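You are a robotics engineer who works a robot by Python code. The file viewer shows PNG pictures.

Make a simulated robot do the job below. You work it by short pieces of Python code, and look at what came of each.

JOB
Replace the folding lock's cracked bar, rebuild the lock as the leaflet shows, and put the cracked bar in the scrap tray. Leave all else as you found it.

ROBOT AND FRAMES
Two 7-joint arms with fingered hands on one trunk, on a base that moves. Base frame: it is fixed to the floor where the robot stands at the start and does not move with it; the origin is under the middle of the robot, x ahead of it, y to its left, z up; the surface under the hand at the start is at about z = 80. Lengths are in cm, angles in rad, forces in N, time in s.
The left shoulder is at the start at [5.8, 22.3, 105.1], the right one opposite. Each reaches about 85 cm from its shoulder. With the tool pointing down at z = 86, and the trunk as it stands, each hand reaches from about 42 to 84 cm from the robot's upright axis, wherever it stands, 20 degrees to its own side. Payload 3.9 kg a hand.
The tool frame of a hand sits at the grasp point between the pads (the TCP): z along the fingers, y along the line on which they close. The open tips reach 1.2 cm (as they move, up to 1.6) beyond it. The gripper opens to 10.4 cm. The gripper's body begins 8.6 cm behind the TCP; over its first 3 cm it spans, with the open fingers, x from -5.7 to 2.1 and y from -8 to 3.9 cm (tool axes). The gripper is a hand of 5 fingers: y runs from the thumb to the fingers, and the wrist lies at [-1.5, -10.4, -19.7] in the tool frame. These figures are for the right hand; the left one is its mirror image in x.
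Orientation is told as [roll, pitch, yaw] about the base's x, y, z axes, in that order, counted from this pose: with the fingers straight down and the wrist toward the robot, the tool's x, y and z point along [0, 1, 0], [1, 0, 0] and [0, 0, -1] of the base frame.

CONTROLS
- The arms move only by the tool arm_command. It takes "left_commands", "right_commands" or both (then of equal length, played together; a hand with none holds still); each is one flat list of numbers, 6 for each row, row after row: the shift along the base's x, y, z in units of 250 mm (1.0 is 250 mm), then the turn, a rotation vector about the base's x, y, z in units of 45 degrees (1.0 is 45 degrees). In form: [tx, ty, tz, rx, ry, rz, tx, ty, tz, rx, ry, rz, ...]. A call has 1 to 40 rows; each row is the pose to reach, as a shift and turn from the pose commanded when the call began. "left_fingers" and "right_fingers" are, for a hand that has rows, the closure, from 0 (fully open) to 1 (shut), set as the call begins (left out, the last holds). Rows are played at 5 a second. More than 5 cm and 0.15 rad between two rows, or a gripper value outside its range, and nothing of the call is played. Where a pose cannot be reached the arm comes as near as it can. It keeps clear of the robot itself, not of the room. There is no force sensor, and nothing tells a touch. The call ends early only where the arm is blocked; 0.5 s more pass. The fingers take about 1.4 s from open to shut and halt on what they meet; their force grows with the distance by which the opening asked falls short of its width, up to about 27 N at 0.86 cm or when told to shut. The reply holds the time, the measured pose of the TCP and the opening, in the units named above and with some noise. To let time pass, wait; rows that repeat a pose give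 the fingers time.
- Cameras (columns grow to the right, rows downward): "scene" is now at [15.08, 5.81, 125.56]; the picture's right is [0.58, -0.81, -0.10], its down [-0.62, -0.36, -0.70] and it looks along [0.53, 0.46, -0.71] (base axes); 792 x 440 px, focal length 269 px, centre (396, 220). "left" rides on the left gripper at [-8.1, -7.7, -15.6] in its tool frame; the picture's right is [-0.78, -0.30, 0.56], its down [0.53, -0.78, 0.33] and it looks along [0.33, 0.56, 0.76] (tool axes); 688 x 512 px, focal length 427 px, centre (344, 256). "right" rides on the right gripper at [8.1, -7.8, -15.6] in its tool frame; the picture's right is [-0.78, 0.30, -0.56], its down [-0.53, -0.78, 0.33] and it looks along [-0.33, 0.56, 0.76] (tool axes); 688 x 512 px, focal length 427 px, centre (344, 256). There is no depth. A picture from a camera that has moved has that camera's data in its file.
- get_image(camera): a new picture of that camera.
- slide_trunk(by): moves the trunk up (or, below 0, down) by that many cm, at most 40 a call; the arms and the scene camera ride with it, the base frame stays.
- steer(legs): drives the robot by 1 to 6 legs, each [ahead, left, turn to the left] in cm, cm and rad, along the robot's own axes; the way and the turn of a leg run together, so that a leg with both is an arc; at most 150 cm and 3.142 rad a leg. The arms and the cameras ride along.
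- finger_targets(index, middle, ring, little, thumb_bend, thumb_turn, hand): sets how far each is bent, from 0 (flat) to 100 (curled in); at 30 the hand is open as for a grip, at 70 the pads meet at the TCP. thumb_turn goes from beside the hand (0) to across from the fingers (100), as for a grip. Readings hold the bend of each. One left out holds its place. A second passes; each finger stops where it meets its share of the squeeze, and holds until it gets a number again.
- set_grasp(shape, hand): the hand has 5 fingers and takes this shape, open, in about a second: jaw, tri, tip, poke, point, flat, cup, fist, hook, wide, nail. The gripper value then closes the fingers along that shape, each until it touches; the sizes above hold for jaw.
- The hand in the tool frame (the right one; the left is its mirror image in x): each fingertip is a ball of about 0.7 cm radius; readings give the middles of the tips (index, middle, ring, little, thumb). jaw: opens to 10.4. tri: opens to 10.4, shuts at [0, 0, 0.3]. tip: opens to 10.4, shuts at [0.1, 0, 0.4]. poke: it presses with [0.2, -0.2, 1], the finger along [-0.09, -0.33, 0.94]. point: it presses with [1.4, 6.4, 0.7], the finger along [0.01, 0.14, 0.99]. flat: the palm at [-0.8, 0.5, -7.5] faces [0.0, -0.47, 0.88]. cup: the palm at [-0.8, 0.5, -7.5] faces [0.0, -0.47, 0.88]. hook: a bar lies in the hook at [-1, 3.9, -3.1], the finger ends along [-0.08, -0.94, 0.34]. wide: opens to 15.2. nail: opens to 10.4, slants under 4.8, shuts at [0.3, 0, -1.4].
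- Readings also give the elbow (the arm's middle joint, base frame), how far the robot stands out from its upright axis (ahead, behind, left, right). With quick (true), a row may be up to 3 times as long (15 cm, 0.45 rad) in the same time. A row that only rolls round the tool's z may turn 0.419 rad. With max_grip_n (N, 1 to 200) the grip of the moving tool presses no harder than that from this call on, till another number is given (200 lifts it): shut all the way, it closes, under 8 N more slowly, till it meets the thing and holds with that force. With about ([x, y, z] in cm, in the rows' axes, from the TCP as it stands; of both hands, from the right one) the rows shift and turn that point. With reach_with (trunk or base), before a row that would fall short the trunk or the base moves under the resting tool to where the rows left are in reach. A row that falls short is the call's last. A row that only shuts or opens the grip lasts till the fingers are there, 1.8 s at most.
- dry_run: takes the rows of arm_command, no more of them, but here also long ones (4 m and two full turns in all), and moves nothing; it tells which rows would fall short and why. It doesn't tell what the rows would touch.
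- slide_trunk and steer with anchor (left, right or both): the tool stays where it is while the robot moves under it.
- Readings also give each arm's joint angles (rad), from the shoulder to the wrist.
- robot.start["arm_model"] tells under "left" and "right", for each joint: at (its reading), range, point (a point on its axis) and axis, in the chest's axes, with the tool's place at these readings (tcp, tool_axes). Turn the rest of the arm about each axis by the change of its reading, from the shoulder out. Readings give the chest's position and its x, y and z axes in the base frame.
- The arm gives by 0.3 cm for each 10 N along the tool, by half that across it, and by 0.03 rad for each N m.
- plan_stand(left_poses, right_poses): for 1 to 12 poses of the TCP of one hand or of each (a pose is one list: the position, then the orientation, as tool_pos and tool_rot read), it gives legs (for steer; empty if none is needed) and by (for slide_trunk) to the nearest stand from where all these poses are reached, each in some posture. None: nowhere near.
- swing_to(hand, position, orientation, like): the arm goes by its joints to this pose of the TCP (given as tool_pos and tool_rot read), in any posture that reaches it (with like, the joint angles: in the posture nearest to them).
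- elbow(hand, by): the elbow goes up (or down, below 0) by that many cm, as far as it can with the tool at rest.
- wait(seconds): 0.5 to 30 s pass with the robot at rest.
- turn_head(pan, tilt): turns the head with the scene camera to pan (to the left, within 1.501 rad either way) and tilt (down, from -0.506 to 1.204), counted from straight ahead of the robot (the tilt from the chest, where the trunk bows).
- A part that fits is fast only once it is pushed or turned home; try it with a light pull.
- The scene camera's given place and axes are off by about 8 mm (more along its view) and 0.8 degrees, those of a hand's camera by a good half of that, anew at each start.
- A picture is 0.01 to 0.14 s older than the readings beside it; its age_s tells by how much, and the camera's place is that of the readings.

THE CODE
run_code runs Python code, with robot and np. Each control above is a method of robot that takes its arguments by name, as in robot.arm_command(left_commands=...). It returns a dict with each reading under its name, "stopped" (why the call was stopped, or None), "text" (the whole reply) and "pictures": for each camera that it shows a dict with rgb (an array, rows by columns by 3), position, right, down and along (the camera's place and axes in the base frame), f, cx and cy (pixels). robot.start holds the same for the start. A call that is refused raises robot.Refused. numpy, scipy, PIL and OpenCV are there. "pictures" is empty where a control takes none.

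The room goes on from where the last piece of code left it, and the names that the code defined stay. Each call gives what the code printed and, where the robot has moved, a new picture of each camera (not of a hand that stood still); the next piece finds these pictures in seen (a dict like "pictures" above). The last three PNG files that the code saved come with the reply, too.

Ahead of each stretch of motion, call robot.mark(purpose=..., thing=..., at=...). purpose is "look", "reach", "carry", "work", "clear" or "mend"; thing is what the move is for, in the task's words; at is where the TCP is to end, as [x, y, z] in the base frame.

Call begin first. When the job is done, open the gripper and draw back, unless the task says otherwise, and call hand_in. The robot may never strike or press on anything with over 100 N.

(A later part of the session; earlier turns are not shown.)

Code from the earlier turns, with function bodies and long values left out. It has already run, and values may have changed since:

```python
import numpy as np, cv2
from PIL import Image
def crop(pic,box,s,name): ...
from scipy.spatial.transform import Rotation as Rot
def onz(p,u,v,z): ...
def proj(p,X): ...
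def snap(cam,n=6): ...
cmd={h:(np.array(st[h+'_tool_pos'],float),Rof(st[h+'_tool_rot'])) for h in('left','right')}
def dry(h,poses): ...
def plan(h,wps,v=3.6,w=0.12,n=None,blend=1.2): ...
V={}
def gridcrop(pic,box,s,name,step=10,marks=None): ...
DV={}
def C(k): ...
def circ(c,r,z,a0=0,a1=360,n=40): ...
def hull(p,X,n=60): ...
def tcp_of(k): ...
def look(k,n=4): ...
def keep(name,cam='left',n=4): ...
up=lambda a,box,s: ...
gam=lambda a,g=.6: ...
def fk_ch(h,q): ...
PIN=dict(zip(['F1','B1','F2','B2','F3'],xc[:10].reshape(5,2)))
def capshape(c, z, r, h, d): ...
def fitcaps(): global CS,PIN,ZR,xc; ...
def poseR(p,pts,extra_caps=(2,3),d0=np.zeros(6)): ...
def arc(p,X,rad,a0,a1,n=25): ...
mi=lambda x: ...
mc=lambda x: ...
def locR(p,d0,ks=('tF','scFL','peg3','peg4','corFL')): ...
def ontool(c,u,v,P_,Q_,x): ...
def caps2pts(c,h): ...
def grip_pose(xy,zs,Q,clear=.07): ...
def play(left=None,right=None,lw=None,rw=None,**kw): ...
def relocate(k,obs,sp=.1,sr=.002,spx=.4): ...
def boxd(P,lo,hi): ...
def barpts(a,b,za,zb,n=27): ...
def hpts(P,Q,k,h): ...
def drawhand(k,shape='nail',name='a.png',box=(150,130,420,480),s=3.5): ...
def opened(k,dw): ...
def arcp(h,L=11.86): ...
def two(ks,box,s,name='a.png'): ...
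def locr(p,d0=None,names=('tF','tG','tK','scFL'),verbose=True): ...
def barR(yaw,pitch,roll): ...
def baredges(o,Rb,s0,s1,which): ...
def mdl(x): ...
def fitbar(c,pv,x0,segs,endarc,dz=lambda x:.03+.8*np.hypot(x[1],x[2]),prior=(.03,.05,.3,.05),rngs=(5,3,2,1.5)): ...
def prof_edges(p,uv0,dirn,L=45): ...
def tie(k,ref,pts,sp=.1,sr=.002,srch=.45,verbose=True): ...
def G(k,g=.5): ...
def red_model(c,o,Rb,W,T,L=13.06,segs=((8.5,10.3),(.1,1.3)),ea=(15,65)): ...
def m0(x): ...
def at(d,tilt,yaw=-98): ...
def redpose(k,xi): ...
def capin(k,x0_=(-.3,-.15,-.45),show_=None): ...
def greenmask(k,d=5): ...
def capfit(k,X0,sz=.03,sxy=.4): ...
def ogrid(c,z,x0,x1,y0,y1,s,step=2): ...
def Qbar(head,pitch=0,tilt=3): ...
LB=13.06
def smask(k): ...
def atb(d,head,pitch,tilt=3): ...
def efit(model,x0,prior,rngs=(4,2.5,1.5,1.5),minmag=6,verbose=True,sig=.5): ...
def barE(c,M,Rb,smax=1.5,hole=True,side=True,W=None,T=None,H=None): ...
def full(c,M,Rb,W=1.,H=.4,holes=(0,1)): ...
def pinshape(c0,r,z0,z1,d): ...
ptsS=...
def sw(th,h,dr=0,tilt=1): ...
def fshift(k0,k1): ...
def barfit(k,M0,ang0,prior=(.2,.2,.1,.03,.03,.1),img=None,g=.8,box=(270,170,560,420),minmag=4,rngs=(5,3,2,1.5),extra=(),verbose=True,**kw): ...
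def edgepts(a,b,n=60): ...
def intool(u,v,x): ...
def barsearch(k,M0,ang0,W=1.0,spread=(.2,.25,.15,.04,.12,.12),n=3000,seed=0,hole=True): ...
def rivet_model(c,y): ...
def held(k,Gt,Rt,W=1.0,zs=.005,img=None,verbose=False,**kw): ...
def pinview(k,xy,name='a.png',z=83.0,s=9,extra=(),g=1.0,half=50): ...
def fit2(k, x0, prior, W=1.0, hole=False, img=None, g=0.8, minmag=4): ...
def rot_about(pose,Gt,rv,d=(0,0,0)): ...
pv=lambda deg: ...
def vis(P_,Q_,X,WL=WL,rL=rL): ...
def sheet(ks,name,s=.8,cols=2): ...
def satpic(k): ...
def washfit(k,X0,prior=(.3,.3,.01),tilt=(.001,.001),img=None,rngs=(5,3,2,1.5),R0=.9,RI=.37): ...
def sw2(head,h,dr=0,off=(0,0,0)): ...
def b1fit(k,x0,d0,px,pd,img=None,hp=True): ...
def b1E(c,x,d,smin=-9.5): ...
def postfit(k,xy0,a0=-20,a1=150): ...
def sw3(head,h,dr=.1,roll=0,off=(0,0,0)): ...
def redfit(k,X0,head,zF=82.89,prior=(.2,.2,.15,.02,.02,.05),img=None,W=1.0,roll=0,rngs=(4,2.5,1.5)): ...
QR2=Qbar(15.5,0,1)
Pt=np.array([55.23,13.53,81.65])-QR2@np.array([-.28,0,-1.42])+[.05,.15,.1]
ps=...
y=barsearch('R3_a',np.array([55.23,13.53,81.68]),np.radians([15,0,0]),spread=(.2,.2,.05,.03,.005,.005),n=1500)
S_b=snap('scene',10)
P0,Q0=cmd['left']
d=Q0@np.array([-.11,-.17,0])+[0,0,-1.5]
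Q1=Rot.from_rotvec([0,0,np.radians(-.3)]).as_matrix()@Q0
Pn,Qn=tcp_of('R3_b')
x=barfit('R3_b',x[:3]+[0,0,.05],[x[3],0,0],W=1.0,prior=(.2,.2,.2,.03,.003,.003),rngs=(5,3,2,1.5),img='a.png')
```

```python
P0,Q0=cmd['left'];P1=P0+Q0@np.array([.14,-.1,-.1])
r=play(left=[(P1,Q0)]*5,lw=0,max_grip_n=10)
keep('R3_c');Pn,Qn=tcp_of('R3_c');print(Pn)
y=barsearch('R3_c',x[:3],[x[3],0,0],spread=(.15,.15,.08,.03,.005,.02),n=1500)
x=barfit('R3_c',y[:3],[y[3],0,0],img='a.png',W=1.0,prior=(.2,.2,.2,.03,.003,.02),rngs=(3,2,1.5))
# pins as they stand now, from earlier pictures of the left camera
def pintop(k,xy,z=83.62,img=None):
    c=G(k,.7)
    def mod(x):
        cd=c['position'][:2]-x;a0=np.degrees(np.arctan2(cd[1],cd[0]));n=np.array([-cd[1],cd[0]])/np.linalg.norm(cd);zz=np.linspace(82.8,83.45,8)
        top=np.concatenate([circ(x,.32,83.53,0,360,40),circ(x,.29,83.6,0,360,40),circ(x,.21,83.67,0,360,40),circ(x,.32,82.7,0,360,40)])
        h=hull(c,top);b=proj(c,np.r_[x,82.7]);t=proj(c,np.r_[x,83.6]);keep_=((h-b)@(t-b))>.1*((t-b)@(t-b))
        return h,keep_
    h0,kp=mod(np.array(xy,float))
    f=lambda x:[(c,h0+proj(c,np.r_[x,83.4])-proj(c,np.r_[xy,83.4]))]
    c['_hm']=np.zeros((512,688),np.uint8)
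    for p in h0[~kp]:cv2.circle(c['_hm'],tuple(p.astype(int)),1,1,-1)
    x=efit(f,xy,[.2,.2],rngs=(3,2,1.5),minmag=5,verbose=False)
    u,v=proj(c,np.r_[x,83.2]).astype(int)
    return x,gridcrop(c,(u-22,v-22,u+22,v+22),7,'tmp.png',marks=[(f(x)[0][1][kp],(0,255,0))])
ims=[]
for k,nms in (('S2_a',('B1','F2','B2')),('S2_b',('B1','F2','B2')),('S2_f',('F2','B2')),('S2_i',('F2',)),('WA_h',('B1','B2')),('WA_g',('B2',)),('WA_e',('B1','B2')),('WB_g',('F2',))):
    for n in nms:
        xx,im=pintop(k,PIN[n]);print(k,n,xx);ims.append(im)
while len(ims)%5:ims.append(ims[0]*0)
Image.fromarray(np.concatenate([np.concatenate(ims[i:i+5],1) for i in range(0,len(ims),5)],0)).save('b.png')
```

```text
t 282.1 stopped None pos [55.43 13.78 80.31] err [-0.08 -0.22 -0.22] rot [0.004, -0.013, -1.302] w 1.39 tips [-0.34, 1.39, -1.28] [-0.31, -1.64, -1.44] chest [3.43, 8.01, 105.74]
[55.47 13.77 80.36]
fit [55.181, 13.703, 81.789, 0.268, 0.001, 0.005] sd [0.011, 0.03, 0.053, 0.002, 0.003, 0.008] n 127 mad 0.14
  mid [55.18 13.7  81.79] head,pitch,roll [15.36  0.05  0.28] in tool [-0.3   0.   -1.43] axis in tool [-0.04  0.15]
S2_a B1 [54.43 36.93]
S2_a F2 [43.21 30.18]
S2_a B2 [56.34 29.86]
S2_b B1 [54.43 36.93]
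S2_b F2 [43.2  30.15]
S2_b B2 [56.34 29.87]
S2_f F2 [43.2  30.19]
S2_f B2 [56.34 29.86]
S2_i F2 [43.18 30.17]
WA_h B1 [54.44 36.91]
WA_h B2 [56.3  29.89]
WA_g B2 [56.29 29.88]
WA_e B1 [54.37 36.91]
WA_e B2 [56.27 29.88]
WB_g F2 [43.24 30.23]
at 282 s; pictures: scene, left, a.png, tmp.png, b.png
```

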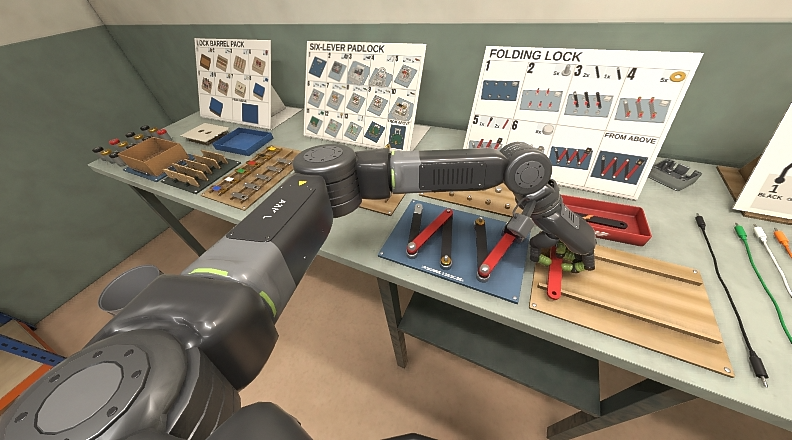

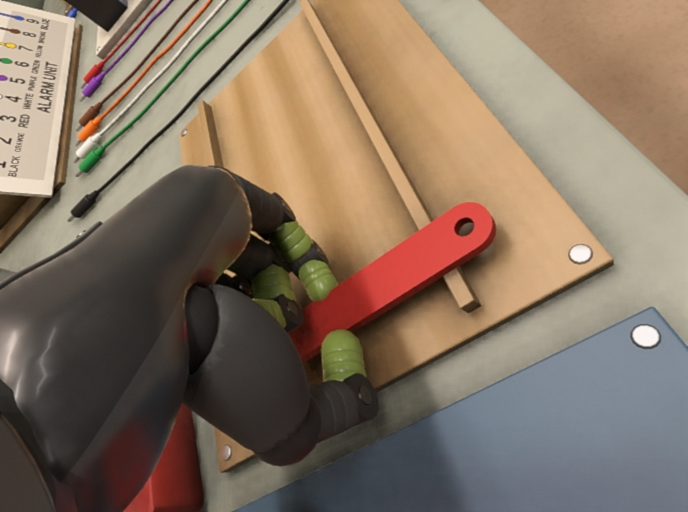

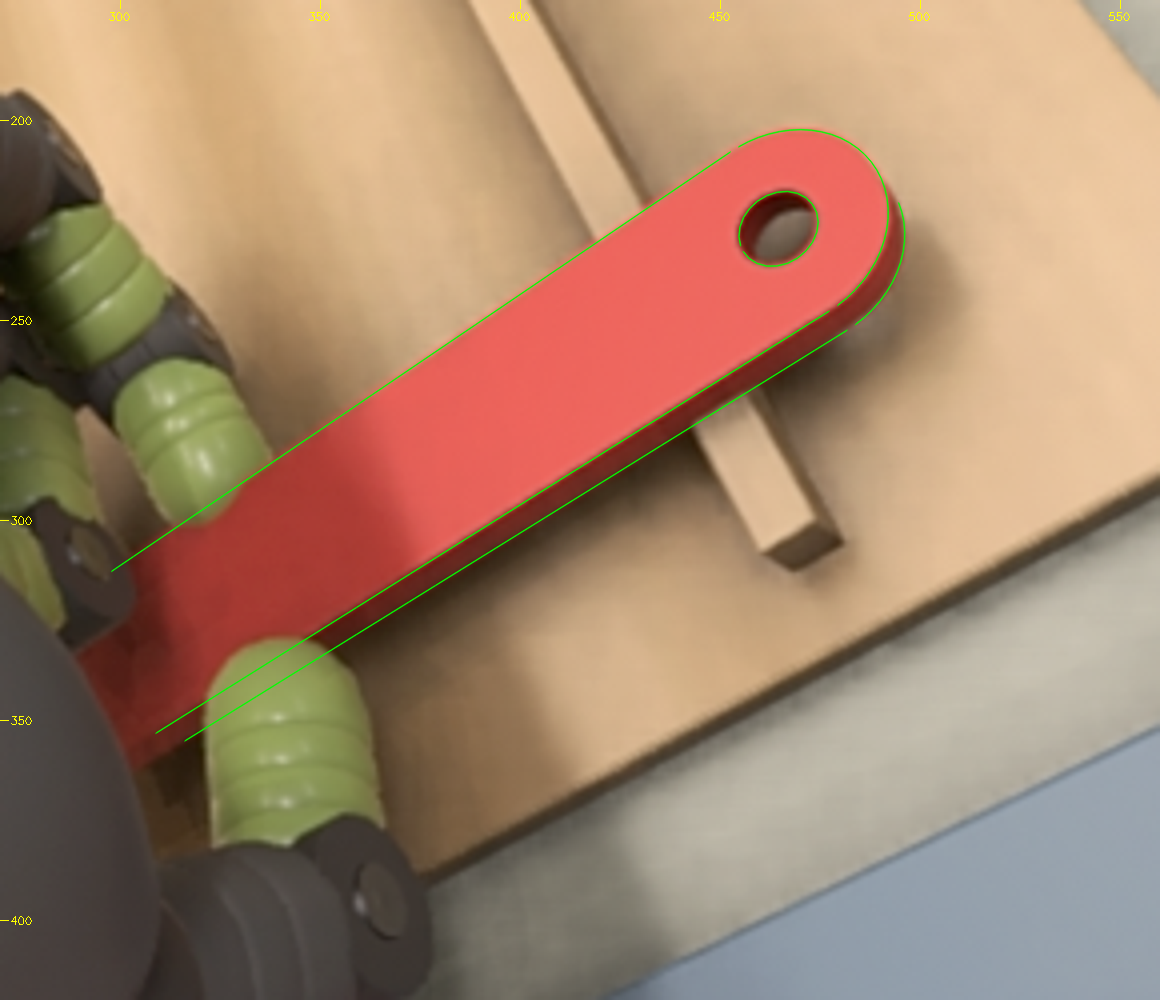

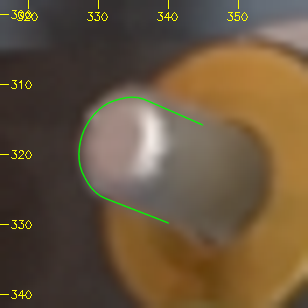

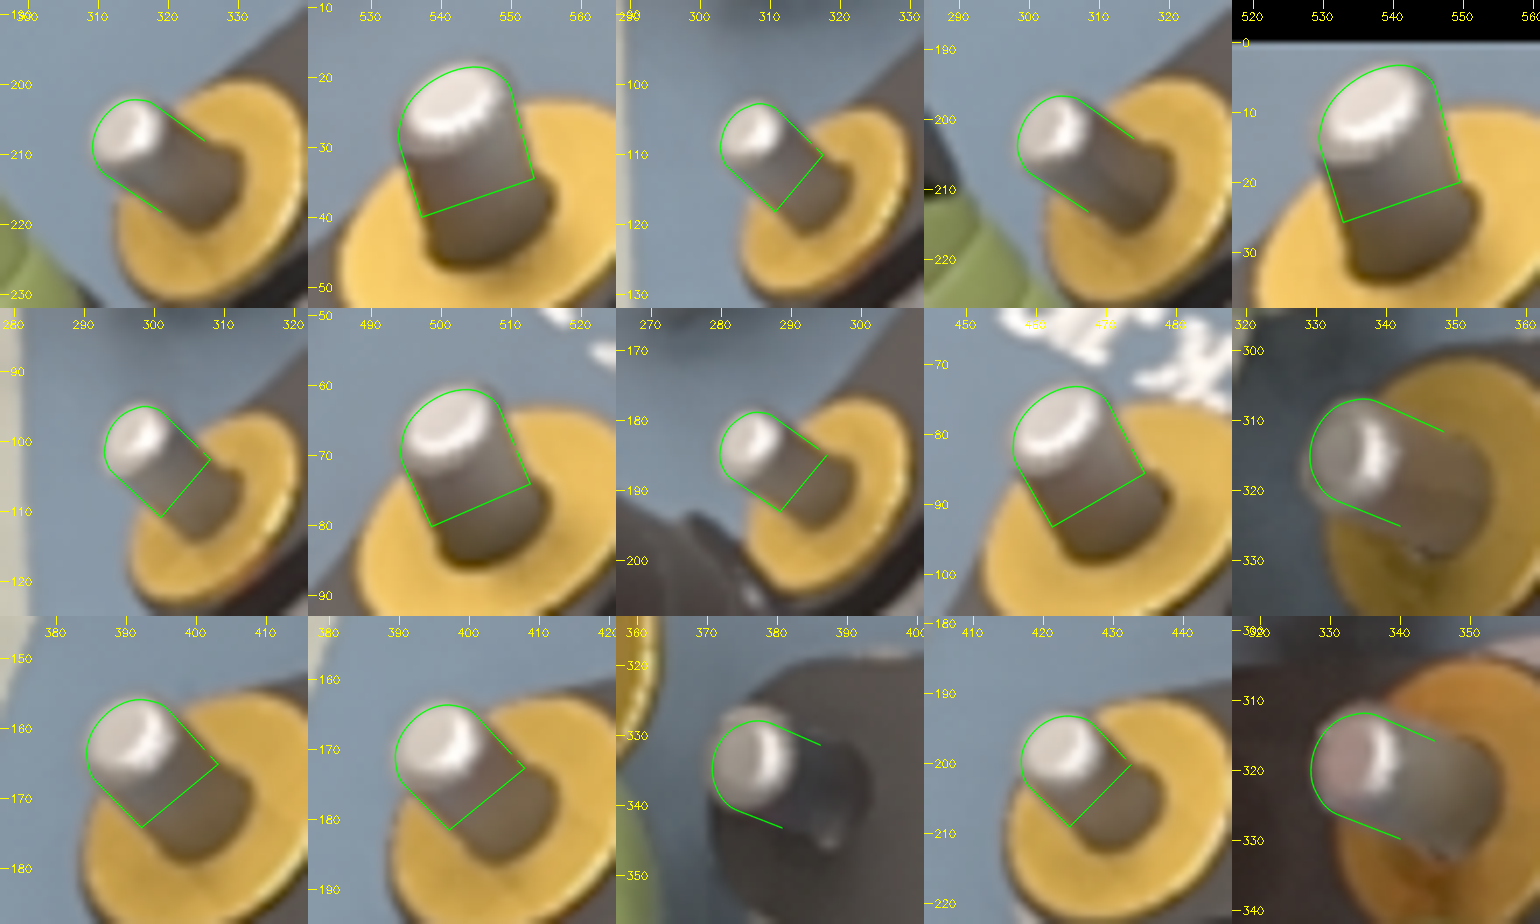

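```python
PF2=np.array([43.20,30.18]);PB2=np.array([56.31,29.87]);H2=-1.35
GR=np.array([-.30,.03,-1.38]);RR=Qn.T@barR(*x[3:])
P0,Q0=cmd['left']
Qt=Rot.from_rotvec([0,0,np.radians(H2)-x[3]]).as_matrix()@Q0
Pt=np.r_[(PF2+PB2)/2,84.6]-Qt@GR+[.13,.12,.1]
robot.mark(purpose='carry',thing='red bar 2',at=[float(Pt[0]),float(Pt[1]),81.6])
Qi=lambda f:Rot.from_rotvec(f*Rot.from_matrix(Qt@Q0.T).as_rotvec()).as_matrix()@Q0
ps=[(P0+[0,0,.5],Q0)];cmd_s=cmd['left'];cmd['left']=ps[0]
ps+=plan('left',[(P0+[-.1,.3,5.0],Q0),([53.8,19,86.3],Qi(.35)),([51,27,86.0],Qi(.85)),(Pt+[0,0,1.8],Qt),(Pt,Qt)],v=3.0,blend=.9)
cmd['left']=cmd_s
print(len(ps),np.array([p for p,_ in ps]));t=dry('left',ps);print(t)
if t.startswith('every'):
    r=play(left=ps)
    look('R3_d');Pn,Qn=tie('R3_d','S2_i',[p for i,p in enumerate(ptsS) if i in(0,1,2,6)])
    xx,h1,h2=held('R3_d',GR,RR,img='a.png')
    pinview('R3_d',PF2,'b.png',extra=[(proj(C('R3_d'),circ(PF2,.9,82.64)),(255,0,255))])
```

```text
11 [[55.51 14.   81.03]
 [55.5  14.04 81.63]
 [55.46 14.17 83.46]
 [55.08 15.27 85.62]
 [54.12 18.07 86.13]
 [53.12 20.94 86.23]
 [52.12 23.81 86.12]
 [51.13 26.69 85.96]
 [50.37 29.43 85.19]
 [50.19 30.11 83.9 ]
 [50.19 30.14 83.32]]
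every row is in reach
left fingertips at the last pose, as now bent (base frame): [[49.8, 28.6, 84.5], [51.0, 30.4, 88.3], [52.6, 30.7, 89.1], [53.7, 30.7, 89.7], [49.8, 31.6, 84.6]]
t 284.8 stopped None pos [50.07 29.98 83.42] err [-0.12 -0.16  0.1 ] rot [0.001, -0.013, -1.598] w 1.32 tips [-0.34, 1.39, -1.28] [-0.31, -1.64, -1.44] chest [3.26, 8.04, 105.88]
R3_d feat 2 rms 0.06 tcp [50.09 29.96 83.34] rpy [0.0008, -0.0134, -1.5989] err [-0.09 -0.18  0.02]
   [40.32 33.02 80.78] [ 1.3 -0.3] 0.983
   [40.82 30.85 80.78] [ 0.9 -0.5] 0.987
   [41.29 28.87 80.78] [ 0.6 -0.5] 0.92
   [45.05 23.76 84.  ] [-0.2 -2.4] 0.973
R3_d [-0.   0.1 -0.  -0.1  0.1 -0.5 -0.   0.6] tcp [50.13 29.94 83.18] err [-0.05 -0.2  -0.14] rpy [-0.0012, -0.0135, -1.5953]
  mid [49.86 29.98 84.56] head,pitch,roll [-1.72  0.35 -0.38] in tool [-0.28 -0.02 -1.38] axis in tool [ 0.32 -0.42]
  holes [43.33 30.18 84.52] [56.38 29.79 84.6 ]
at 285 s; pictures: scene, left, a.png, b.png
```

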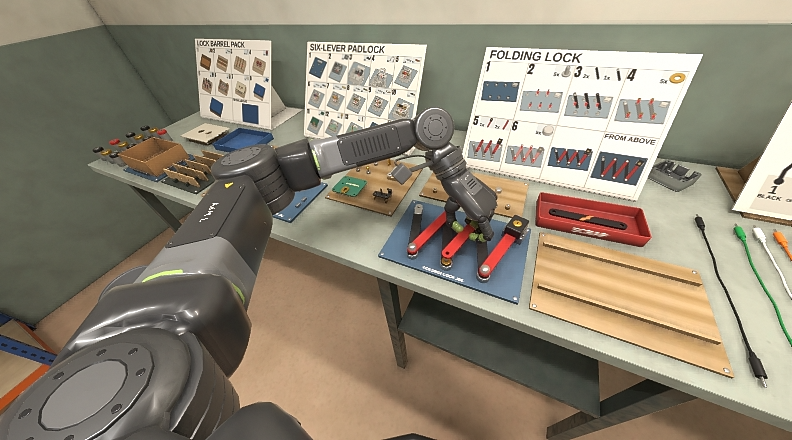

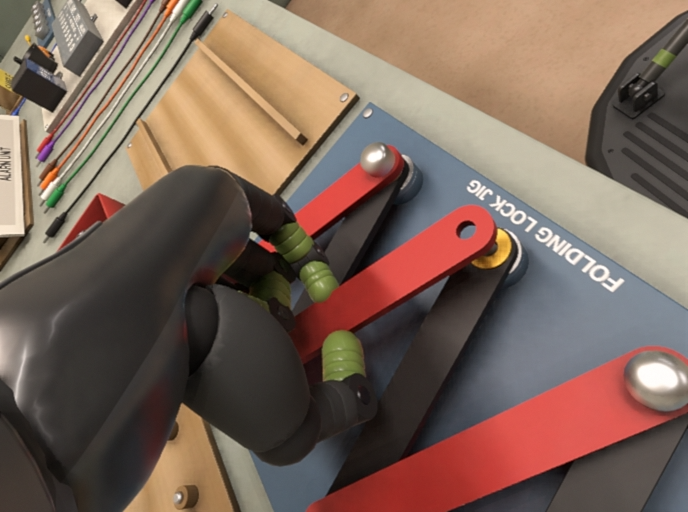

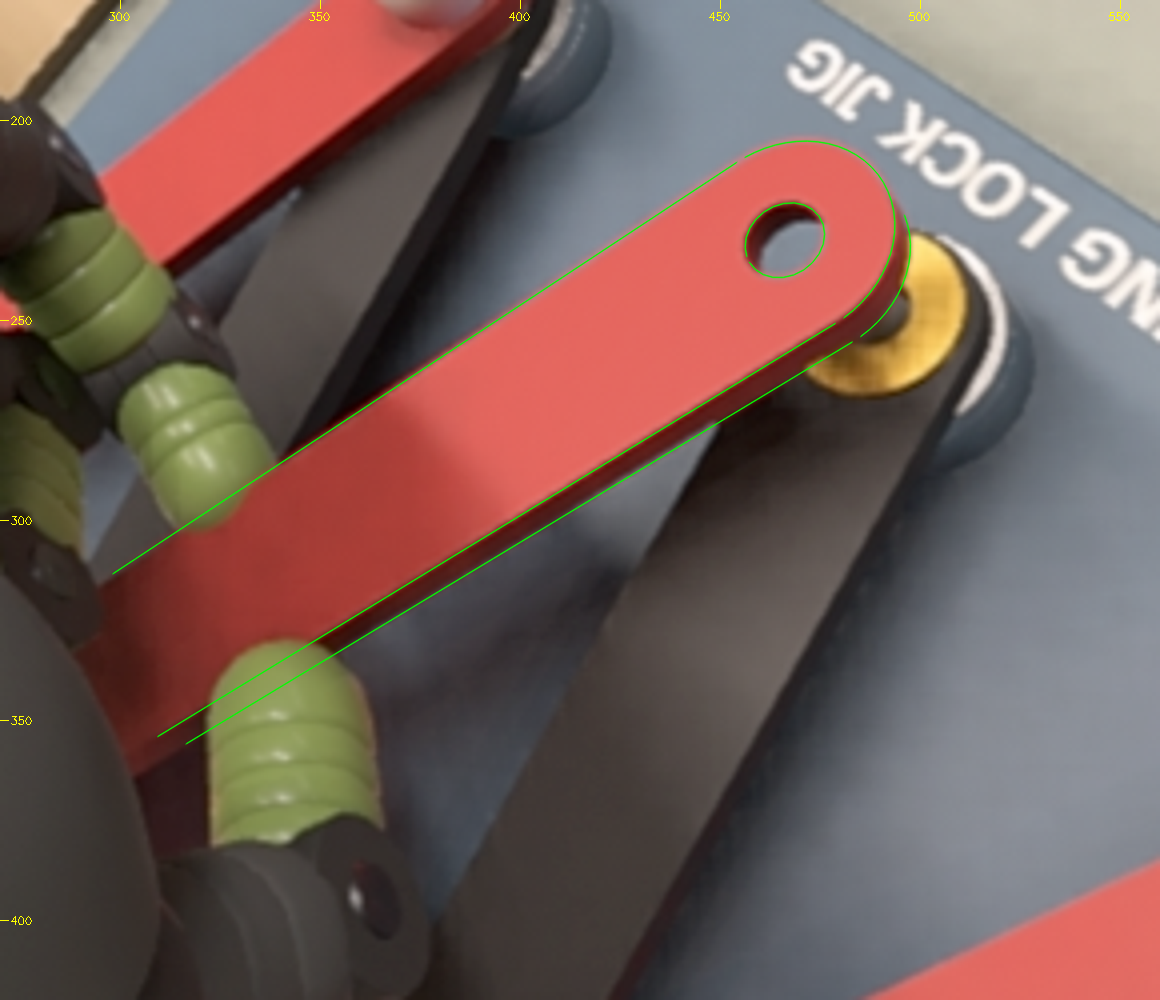

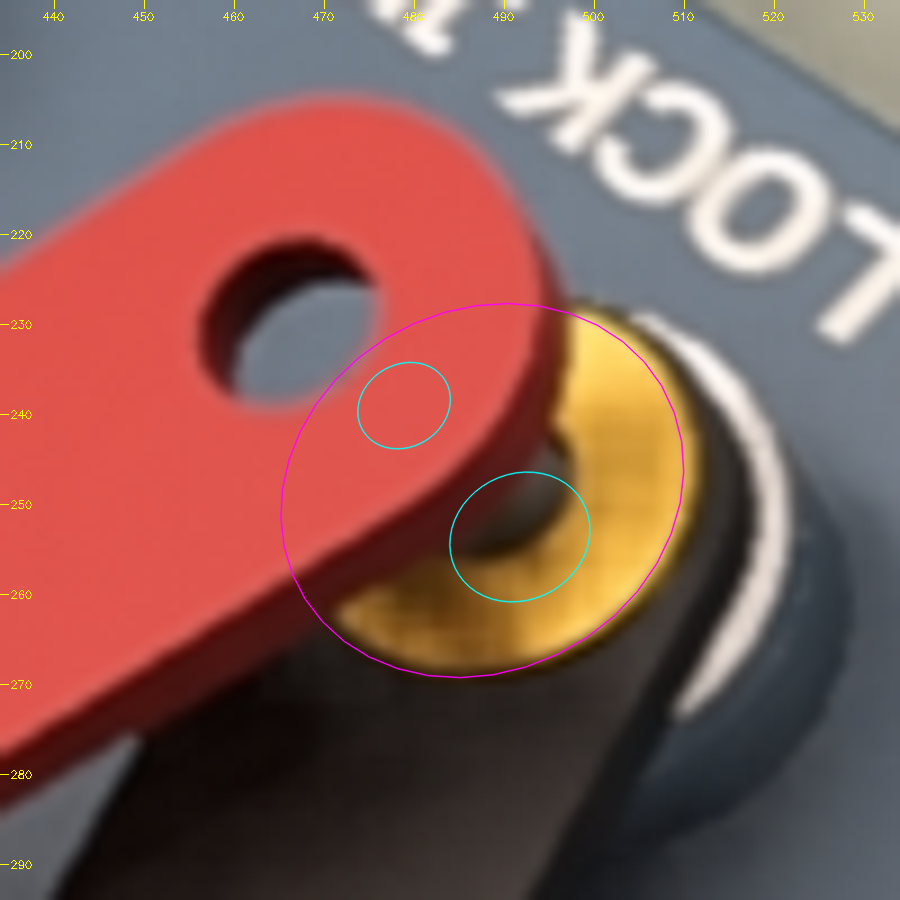

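```python
cP=C('P_b')
TJ=[(np.array([40.15,33.4,80.78]),.5),(np.array([40.55,31.9,80.78]),.5),(np.array([41.0,30.2,80.78]),.45),(np.array([41.5,28.3,80.78]),.5),(np.array([42.0,26.4,80.78]),.55),(onz(cP,475.5,30.5,80.82),.5)]
print(TJ[-1])
for k in ['R3_d','R2_a','R2_b','R2_c']:
    DV.pop(k,None);tie(k,'P_b',TJ,sp=.12,verbose=(k=='R3_d'))
for k in ['R2_a','R2_b','R2_c']:
    print(k);fit2(k,[43.2,30.18,82.95,np.radians(-1.3),83.9,0],[.2,.2,.2,.03,.4,.05])
    fit2(k,[43.2,30.18,82.95,np.radians(-1.3),83.9,0],[.2,.2,.005,.03,.005,.05])
Pn,Qn=tcp_of('R3_d');mz=(Pn+Qn@GR)[2];print('R3_d mid z',mz)
fit2('R3_d',[43.3,30.18,mz,np.radians(-1.5),mz,0],[.2,.2,.3,.03,.3,.05],hole=True)
for p_ in (0,1,2):
    dz=np.sin(np.radians(p_))*LB/2;fit2('R3_d',[43.3,30.18,mz-dz,np.radians(-1.5),mz+dz,0],[.2,.2,.005,.03,.005,.05],hole=True)
print(washfit('R3_d',np.r_[PF2,82.575],img='b.png',rngs=(3,2,1.5)))
```

```text
(array([44.61, 16.74, 80.82]), 0.5)
   [40.15 33.4  80.78] [-1.5  0.1] 0.99
   [40.55 31.9  80.78] [-1.6 -0. ] 0.984
   [41.   30.2  80.78] [-1.7  0. ] 0.99
   [41.5  28.3  80.78] [-1.5  0.1] 0.988
   [42.   26.4  80.78] [-1.5  0.1] 0.987
   [44.61 16.74 80.82] [-1.2  0.6] 0.988
R3_d [-0.1 -0.1 -0.   0.   0.1  0.   0.   0.1  0.1  0.1 -0.  -0.2] tcp [50.09 29.94 83.32] err [-0.1 -0.2 -0. ] rpy [0.0011, -0.0144, -1.6002]
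R2_a [-0.1 -0.1  0.   0.   0.1  0.   0.   0.1  0.1  0.1 -0.1 -0.2] tcp [50.07 30.03 84.29] err [-0.11 -0.11  0.97] rpy [0.0836, -0.0486, -1.5704]
R2_b [-0.1 -0.1  0.   0.   0.1  0.1 -0.   0.1  0.   0.1 -0.1 -0.2] tcp [50.   30.13 82.34] err [-0.18 -0.01 -0.98] rpy [0.0844, -0.0495, -1.5706]
R2_c [-0.2 -0.1  0.   0.   0.1  0.1  0.1  0.1  0.1  0.  -0.2 -0.2] tcp [49.95 30.15 82.12] err [-0.23  0.   -1.2 ] rpy [0.084, -0.0493, -1.5699]
R2_a
fit [43.211, 29.471, 81.797, -0.0, 82.731, -0.428] sd [0.01, 0.04, 0.076, 0.008, 0.147, 0.012] n 116 mad 0.21
   near [43.21 29.47 81.8 ] far [56.24 29.47 82.73] head -0.01 mid in tool [-0.52  0.46  2.01]
fit [43.077, 30.2, 82.951, -0.001, 83.9, -0.099] sd [0.006, 0.005, 0.005, 0.001, 0.005, 0.007] n 110 mad 0.17
   near [43.08 30.2  82.95] far [56.1  30.18 83.9 ] head -0.08 mid in tool [-0.55 -0.2   0.81]
R2_b
fit [43.248, 29.22, 81.591, -0.011, 82.268, -0.478] sd [0.013, 0.048, 0.081, 0.009, 0.143, 0.013] n 117 mad 0.27
   near [43.25 29.22 81.59] far [56.29 29.07 82.27] head -0.64 mid in tool [-0.27  0.97  0.43]
fit [43.07, 30.217, 82.95, -0.032, 83.9, -0.065] sd [0.005, 0.006, 0.005, 0.002, 0.005, 0.01] n 73 mad 0.27
   near [43.07 30.22 82.95] far [56.09 29.8  83.9 ] head -1.85 mid in tool [-0.33  0.18 -1.11]
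R2_c
fit [43.048, 30.295, 83.141, 0.002, 84.122, -0.052] sd [0.009, 0.039, 0.06, 0.007, 0.15, 0.009] n 101 mad 0.1
   near [43.05 30.29 83.14] far [56.07 30.32 84.12] head 0.13 mid in tool [-0.27 -0.09 -1.54]
fit [43.067, 30.172, 82.951, 0.001, 83.9, -0.072] sd [0.005, 0.005, 0.005, 0.001, 0.005, 0.006] n 103 mad 0.2
   near [43.07 30.17 82.95] far [56.09 30.19 83.9 ] head 0.08 mid in tool [-0.26  0.03 -1.33]
R3_d mid z 84.6980981325081
fit [43.288, 30.174, 84.566, -0.029, 84.802, -0.014] sd [0.004, 0.034, 0.056, 0.006, 0.147, 0.009] n 123 mad 0.16
   near [43.29 30.17 84.57] far [56.34 29.79 84.8 ] head -1.68 mid in tool [-0.27 -0.01 -1.37]
fit [43.282, 30.254, 84.697, -0.04, 84.698, -0.004] sd [0.004, 0.005, 0.005, 0.001, 0.005, 0.006] n 123 mad 0.18
   near [43.28 30.25 84.7 ] far [56.33 29.73 84.7 ] head -2.28 mid in tool [-0.28 -0.02 -1.38]
fit [43.288, 30.185, 84.584, -0.03, 84.812, -0.012] sd [0.004, 0.005, 0.005, 0.001, 0.005, 0.006] n 123 mad 0.15
   near [43.29 30.19 84.58] far [56.34 29.8  84.81] head -1.7 mid in tool [-0.27 -0.02 -1.38]
fit [43.292, 30.118, 84.471, -0.02, 84.926, -0.021] sd [0.004, 0.005, 0.005, 0.001, 0.005, 0.006] n 124 mad 0.13
   near [43.29 30.12 84.47] far [56.34 29.86 84.93] head -1.13 mid in tool [-0.27 -0.02 -1.38]
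fit [43.115, 30.153, 82.576, 0.0, -0.0, 0.944, 0.328] sd [0.005, 0.008, 0.01, 0.001, 0.001, 0.005, 0.005] n 62 mad 0.25
   washer [43.12 30.15 82.58] tool [-6.98 -0.02  0.73] tilt [ 0. -0.]
[43.12 30.15 82.58  0.   -0.    0.94  0.33]
at 285 s; pictures: b.png
```

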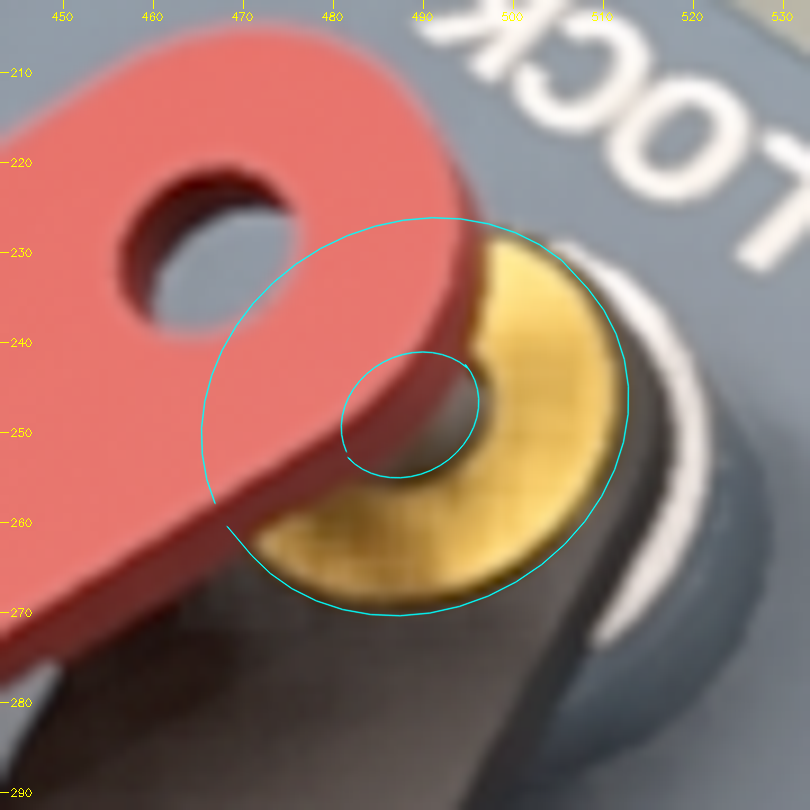

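```python
PF2=np.array([43.16,30.17]);PB2=np.array([56.28,29.86]);GR=np.array([-.27,-.02,-1.38])
p0=cmd['left']
r=play(left=[rot_about(p0,GR,[0,0,np.radians(.3)],[-.09,.03,-h]) for h in(.22,.45)])
def redcheck(k,pitches=(0,1,2),hole=True,guess=(43.2,30.18,-1.4)):
    keep(k);Pn,Qn=tie(k,'P_b',TJ,sp=.12,verbose=False);mz=(Pn+Qn@GR)[2];print('mid z',mz)
    for p_ in pitches:
        dz=np.sin(np.radians(p_))*LB/2;fit2(k,[guess[0],guess[1],mz-dz,np.radians(guess[2]),mz+dz,0],[.2,.2,.005,.03,.005,.05],hole=hole)
    pinview(k,PF2,'a.png',extra=[(proj(C(k),circ(PF2,.9,82.64)),(255,0,255))]);return Pn,Qn
Pn,Qn=redcheck('R3_e')
```

```text
t 285.6 stopped None pos [50.05 30.03 82.74] err [-0.05 -0.14 -0.13] rot [0.001, -0.013, -1.598] w 1.32 tips [-0.34, 1.39, -1.28] [-0.31, -1.64, -1.44] chest [3.26, 8.05, 105.88]
R3_e [-0.1 -0.1  0.   0.   0.1  0.  -0.   0.1  0.   0.  -0.1 -0.1] tcp [50.05 30.04 82.72] err [-0.04 -0.14 -0.15] rpy [0.0012, -0.0139, -1.599]
mid z 84.09994579447732
fit [43.244, 30.329, 84.099, -0.037, 84.1, -0.007] sd [0.004, 0.005, 0.005, 0.001, 0.005, 0.006] n 125 mad 0.16
   near [43.24 30.33 84.1 ] far [56.3  29.84 84.1 ] head -2.14 mid in tool [-0.28 -0.02 -1.38]
fit [43.251, 30.26, 83.986, -0.027, 84.214, -0.015] sd [0.004, 0.005, 0.005, 0.001, 0.005, 0.006] n 126 mad 0.14
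   near [43.25 30.26 83.99] far [56.3  29.91 84.21] head -1.55 mid in tool [-0.27 -0.02 -1.38]
fit [43.255, 30.191, 83.873, -0.017, 84.328, -0.024] sd [0.004, 0.005, 0.005, 0.001, 0.005, 0.006] n 126 mad 0.14
   near [43.25 30.19 83.87] far [56.31 29.97 84.33] head -0.95 mid in tool [-0.27 -0.02 -1.38]
at 286 s; pictures: scene, left, a.png
```

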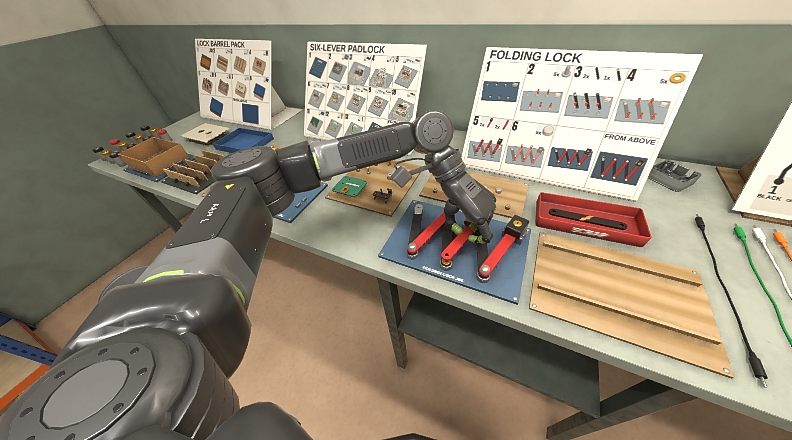

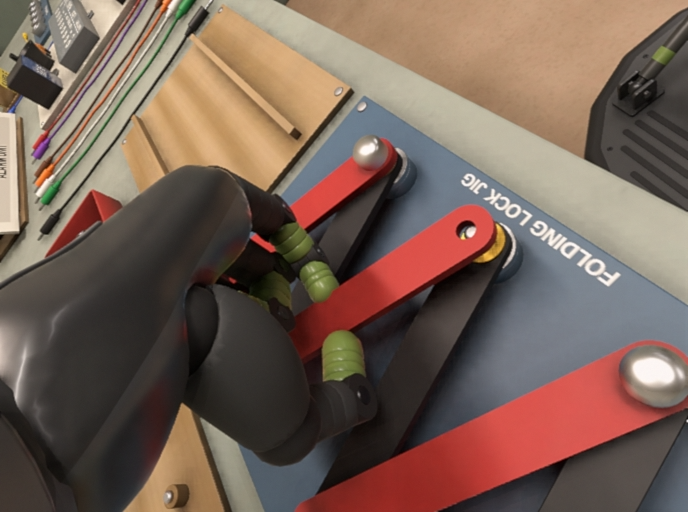

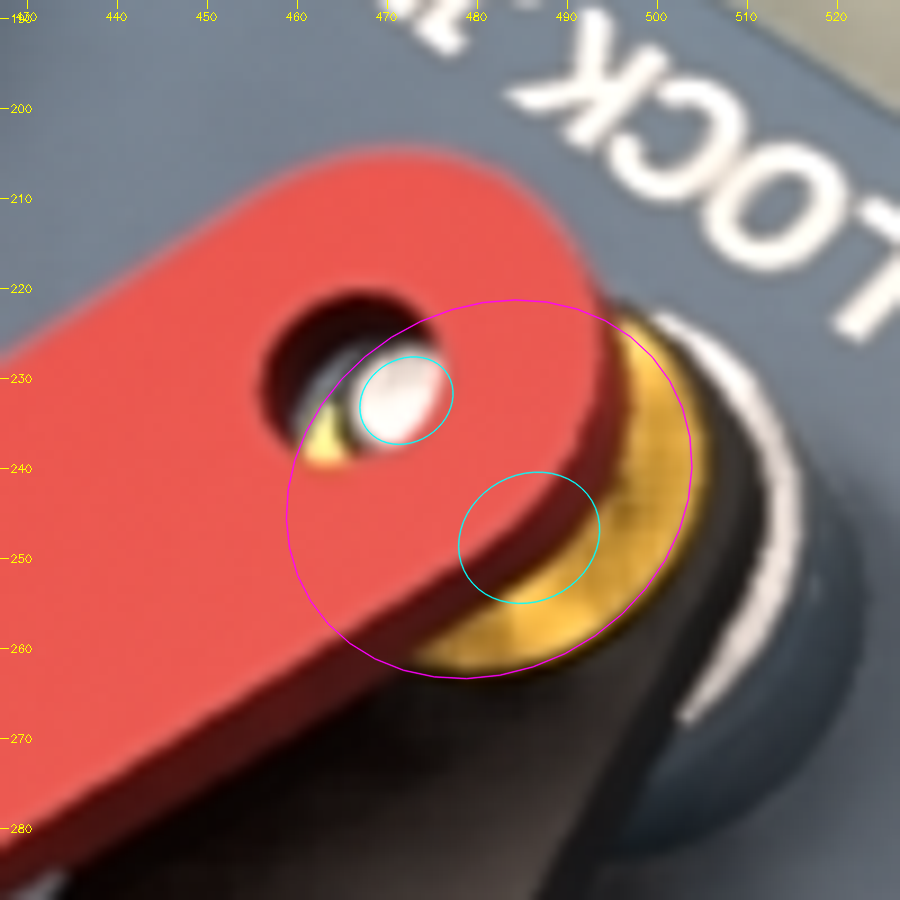

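```python
P0,Q0=cmd['left']
r=play(left=[(P0+[-.06,-.07,-h],Q0) for h in(.02,.2,.48)])
Pn,Qn=redcheck('R3_f',(0,1,2,3,4),hole=False)
Image.fromarray(np.concatenate([up(gam(V[k]['rgb'],.6),(270,180,520,400),3.2) for k in ['R3_e','R3_f']],1)).save('b.png')
```

```text
t 286.6 stopped None pos [50.13 29.99 82.16] err [ 0.09 -0.11 -0.23] rot [0.002, -0.012, -1.598] w 1.41 tips [-0.42, 1.42, -1.36] [-0.31, -1.64, -1.44] chest [3.26, 8.05, 105.88]
R3_f [-0.1 -0.1  0.   0.   0.1  0.   0.   0.1  0.   0.1 -0.1 -0.1] tcp [49.99 30.03 82.22] err [-0.05 -0.07 -0.17] rpy [0.0017, -0.0136, -1.5992]
mid z 83.60150665838172
fit [43.196, 30.201, 83.601, -0.041, 83.602, 0.224] sd [0.006, 0.005, 0.005, 0.001, 0.005, 0.006] n 70 mad 0.1
   near [43.2 30.2 83.6] far [56.24 29.67 83.6 ] head -2.35 mid in tool [-0.26  0.13 -1.38]
fit [43.147, 30.27, 83.488, -0.029, 83.716, -0.042] sd [0.005, 0.005, 0.005, 0.001, 0.005, 0.006] n 101 mad 0.15
   near [43.15 30.27 83.49] far [56.2  29.9  83.72] head -1.64 mid in tool [-0.32 -0.02 -1.38]
fit [43.149, 30.202, 83.375, -0.019, 83.829, -0.05] sd [0.005, 0.005, 0.005, 0.001, 0.005, 0.006] n 101 mad 0.19
   near [43.15 30.2  83.37] far [56.2  29.95 83.83] head -1.09 mid in tool [-0.31 -0.02 -1.38]
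fit [43.152, 30.133, 83.261, -0.009, 83.943, -0.059] sd [0.006, 0.005, 0.005, 0.001, 0.005, 0.007] n 101 mad 0.24
   near [43.15 30.13 83.26] far [56.19 30.02 83.94] head -0.5 mid in tool [-0.32 -0.01 -1.38]
fit [43.155, 30.062, 83.147, 0.002, 84.057, -0.069] sd [0.006, 0.006, 0.005, 0.001, 0.005, 0.007] n 99 mad 0.28
   near [43.16 30.06 83.15] far [56.18 30.09 84.06] head 0.13 mid in tool [-0.32 -0.01 -1.38]
at 287 s; pictures: scene, left, a.png, b.png
```

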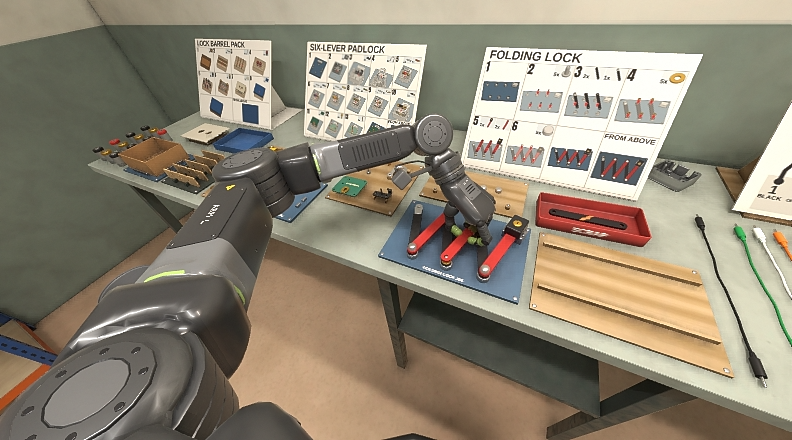

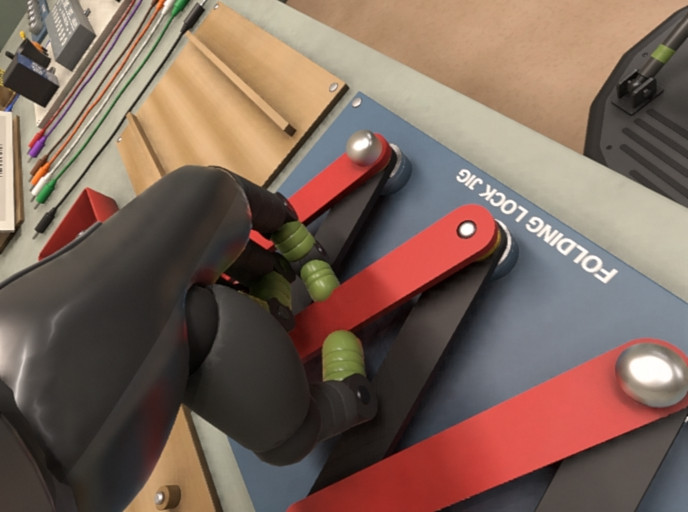

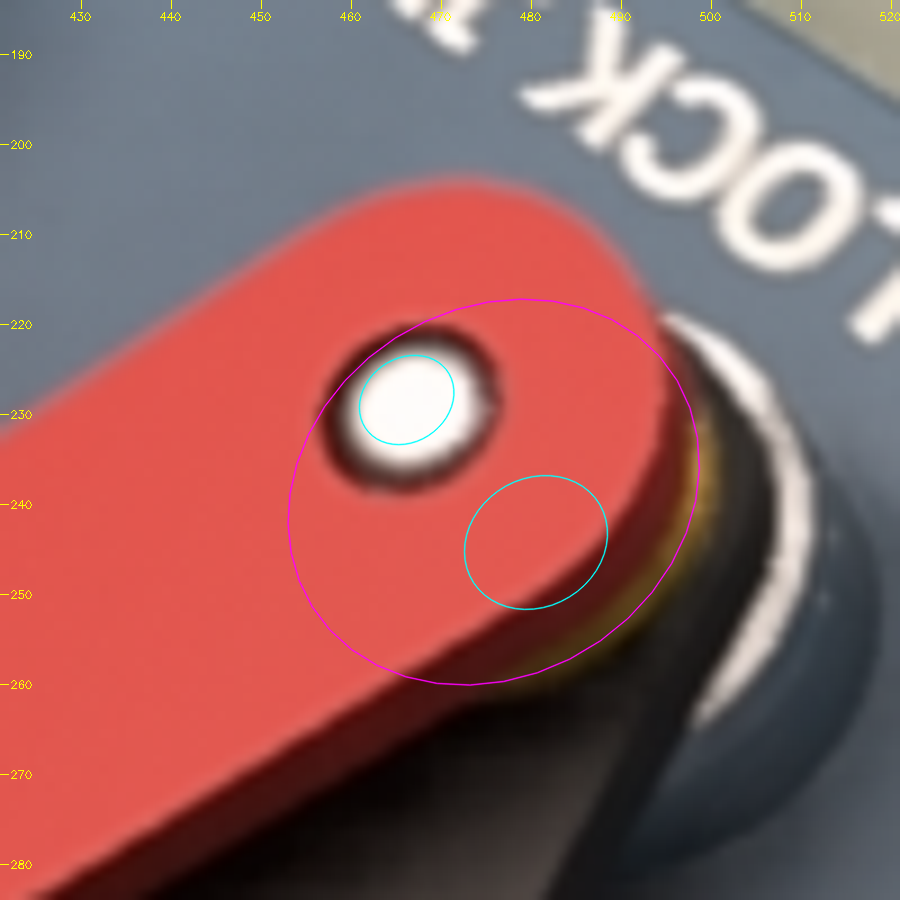

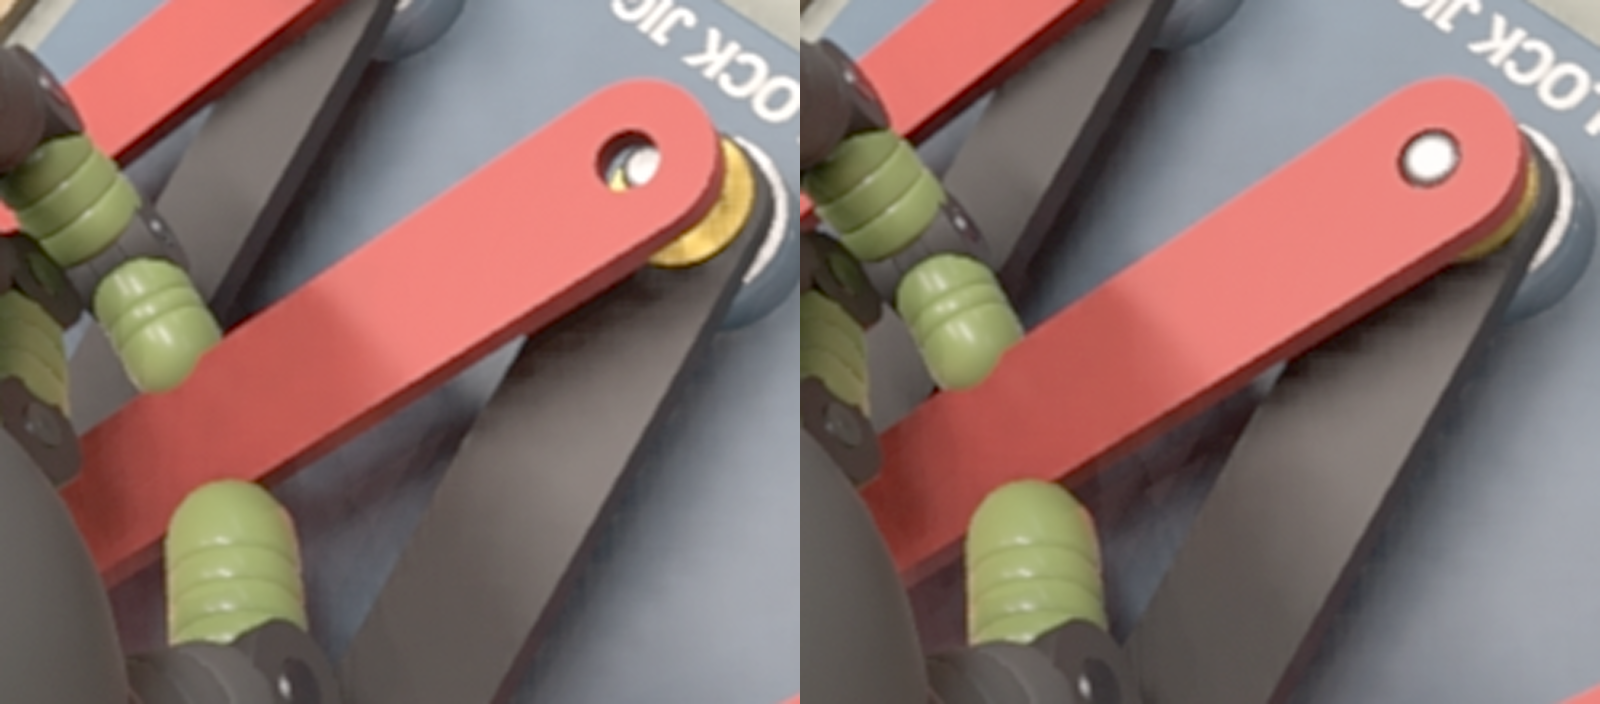

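```python
P0,Q0=cmd['left']
r=play(left=[(P0+[0,-.04,-h],Q0) for h in(.25,.5)])
Pn,Qn=redcheck('R3_g',(0,1,2,4),hole=False)
Image.fromarray(np.concatenate([up(gam(V[k]['rgb'],.6),(270,180,520,400),3.2) for k in ['R3_f','R3_g']],1)).save('b.png')
```

```text
t 287.5 stopped None pos [49.98 30.14 81.69] err [-0.06  0.08 -0.2 ] rot [0.002, -0.012, -1.597] w 1.41 tips [-0.42, 1.42, -1.36] [-0.31, -1.64, -1.44] chest [3.26, 8.05, 105.88]
R3_g [-0.1 -0.1  0.   0.   0.1  0.   0.   0.   0.1  0.  -0.1 -0.1] tcp [49.94 29.98 81.71] err [-0.1  -0.09 -0.18] rpy [0.0009, -0.0138, -1.5986]
mid z 83.08620905406625
fit [43.098, 30.342, 83.086, -0.049, 83.086, -0.029] sd [0.005, 0.005, 0.005, 0.001, 0.005, 0.006] n 97 mad 0.14
   near [43.1  30.34 83.09] far [56.14 29.7  83.09] head -2.82 mid in tool [-0.32 -0.02 -1.38]
fit [43.1, 30.275, 82.973, -0.039, 83.2, -0.037] sd [0.005, 0.005, 0.005, 0.001, 0.005, 0.006] n 97 mad 0.11
   near [43.1  30.28 82.97] far [56.15 29.76 83.2 ] head -2.25 mid in tool [-0.31 -0.02 -1.38]
fit [43.101, 30.208, 82.859, -0.029, 83.314, -0.045] sd [0.005, 0.005, 0.005, 0.001, 0.005, 0.006] n 101 mad 0.17
   near [43.1  30.21 82.86] far [56.15 29.83 83.31] head -1.68 mid in tool [-0.31 -0.01 -1.38]
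fit [43.094, 30.077, 82.632, -0.01, 83.542, -0.059] sd [0.006, 0.006, 0.005, 0.001, 0.005, 0.007] n 104 mad 0.29
   near [43.09 30.08 82.63] far [56.12 29.95 83.54] head -0.55 mid in tool [-0.33 -0.01 -1.38]
at 288 s; pictures: scene, left, a.png, b.png
```

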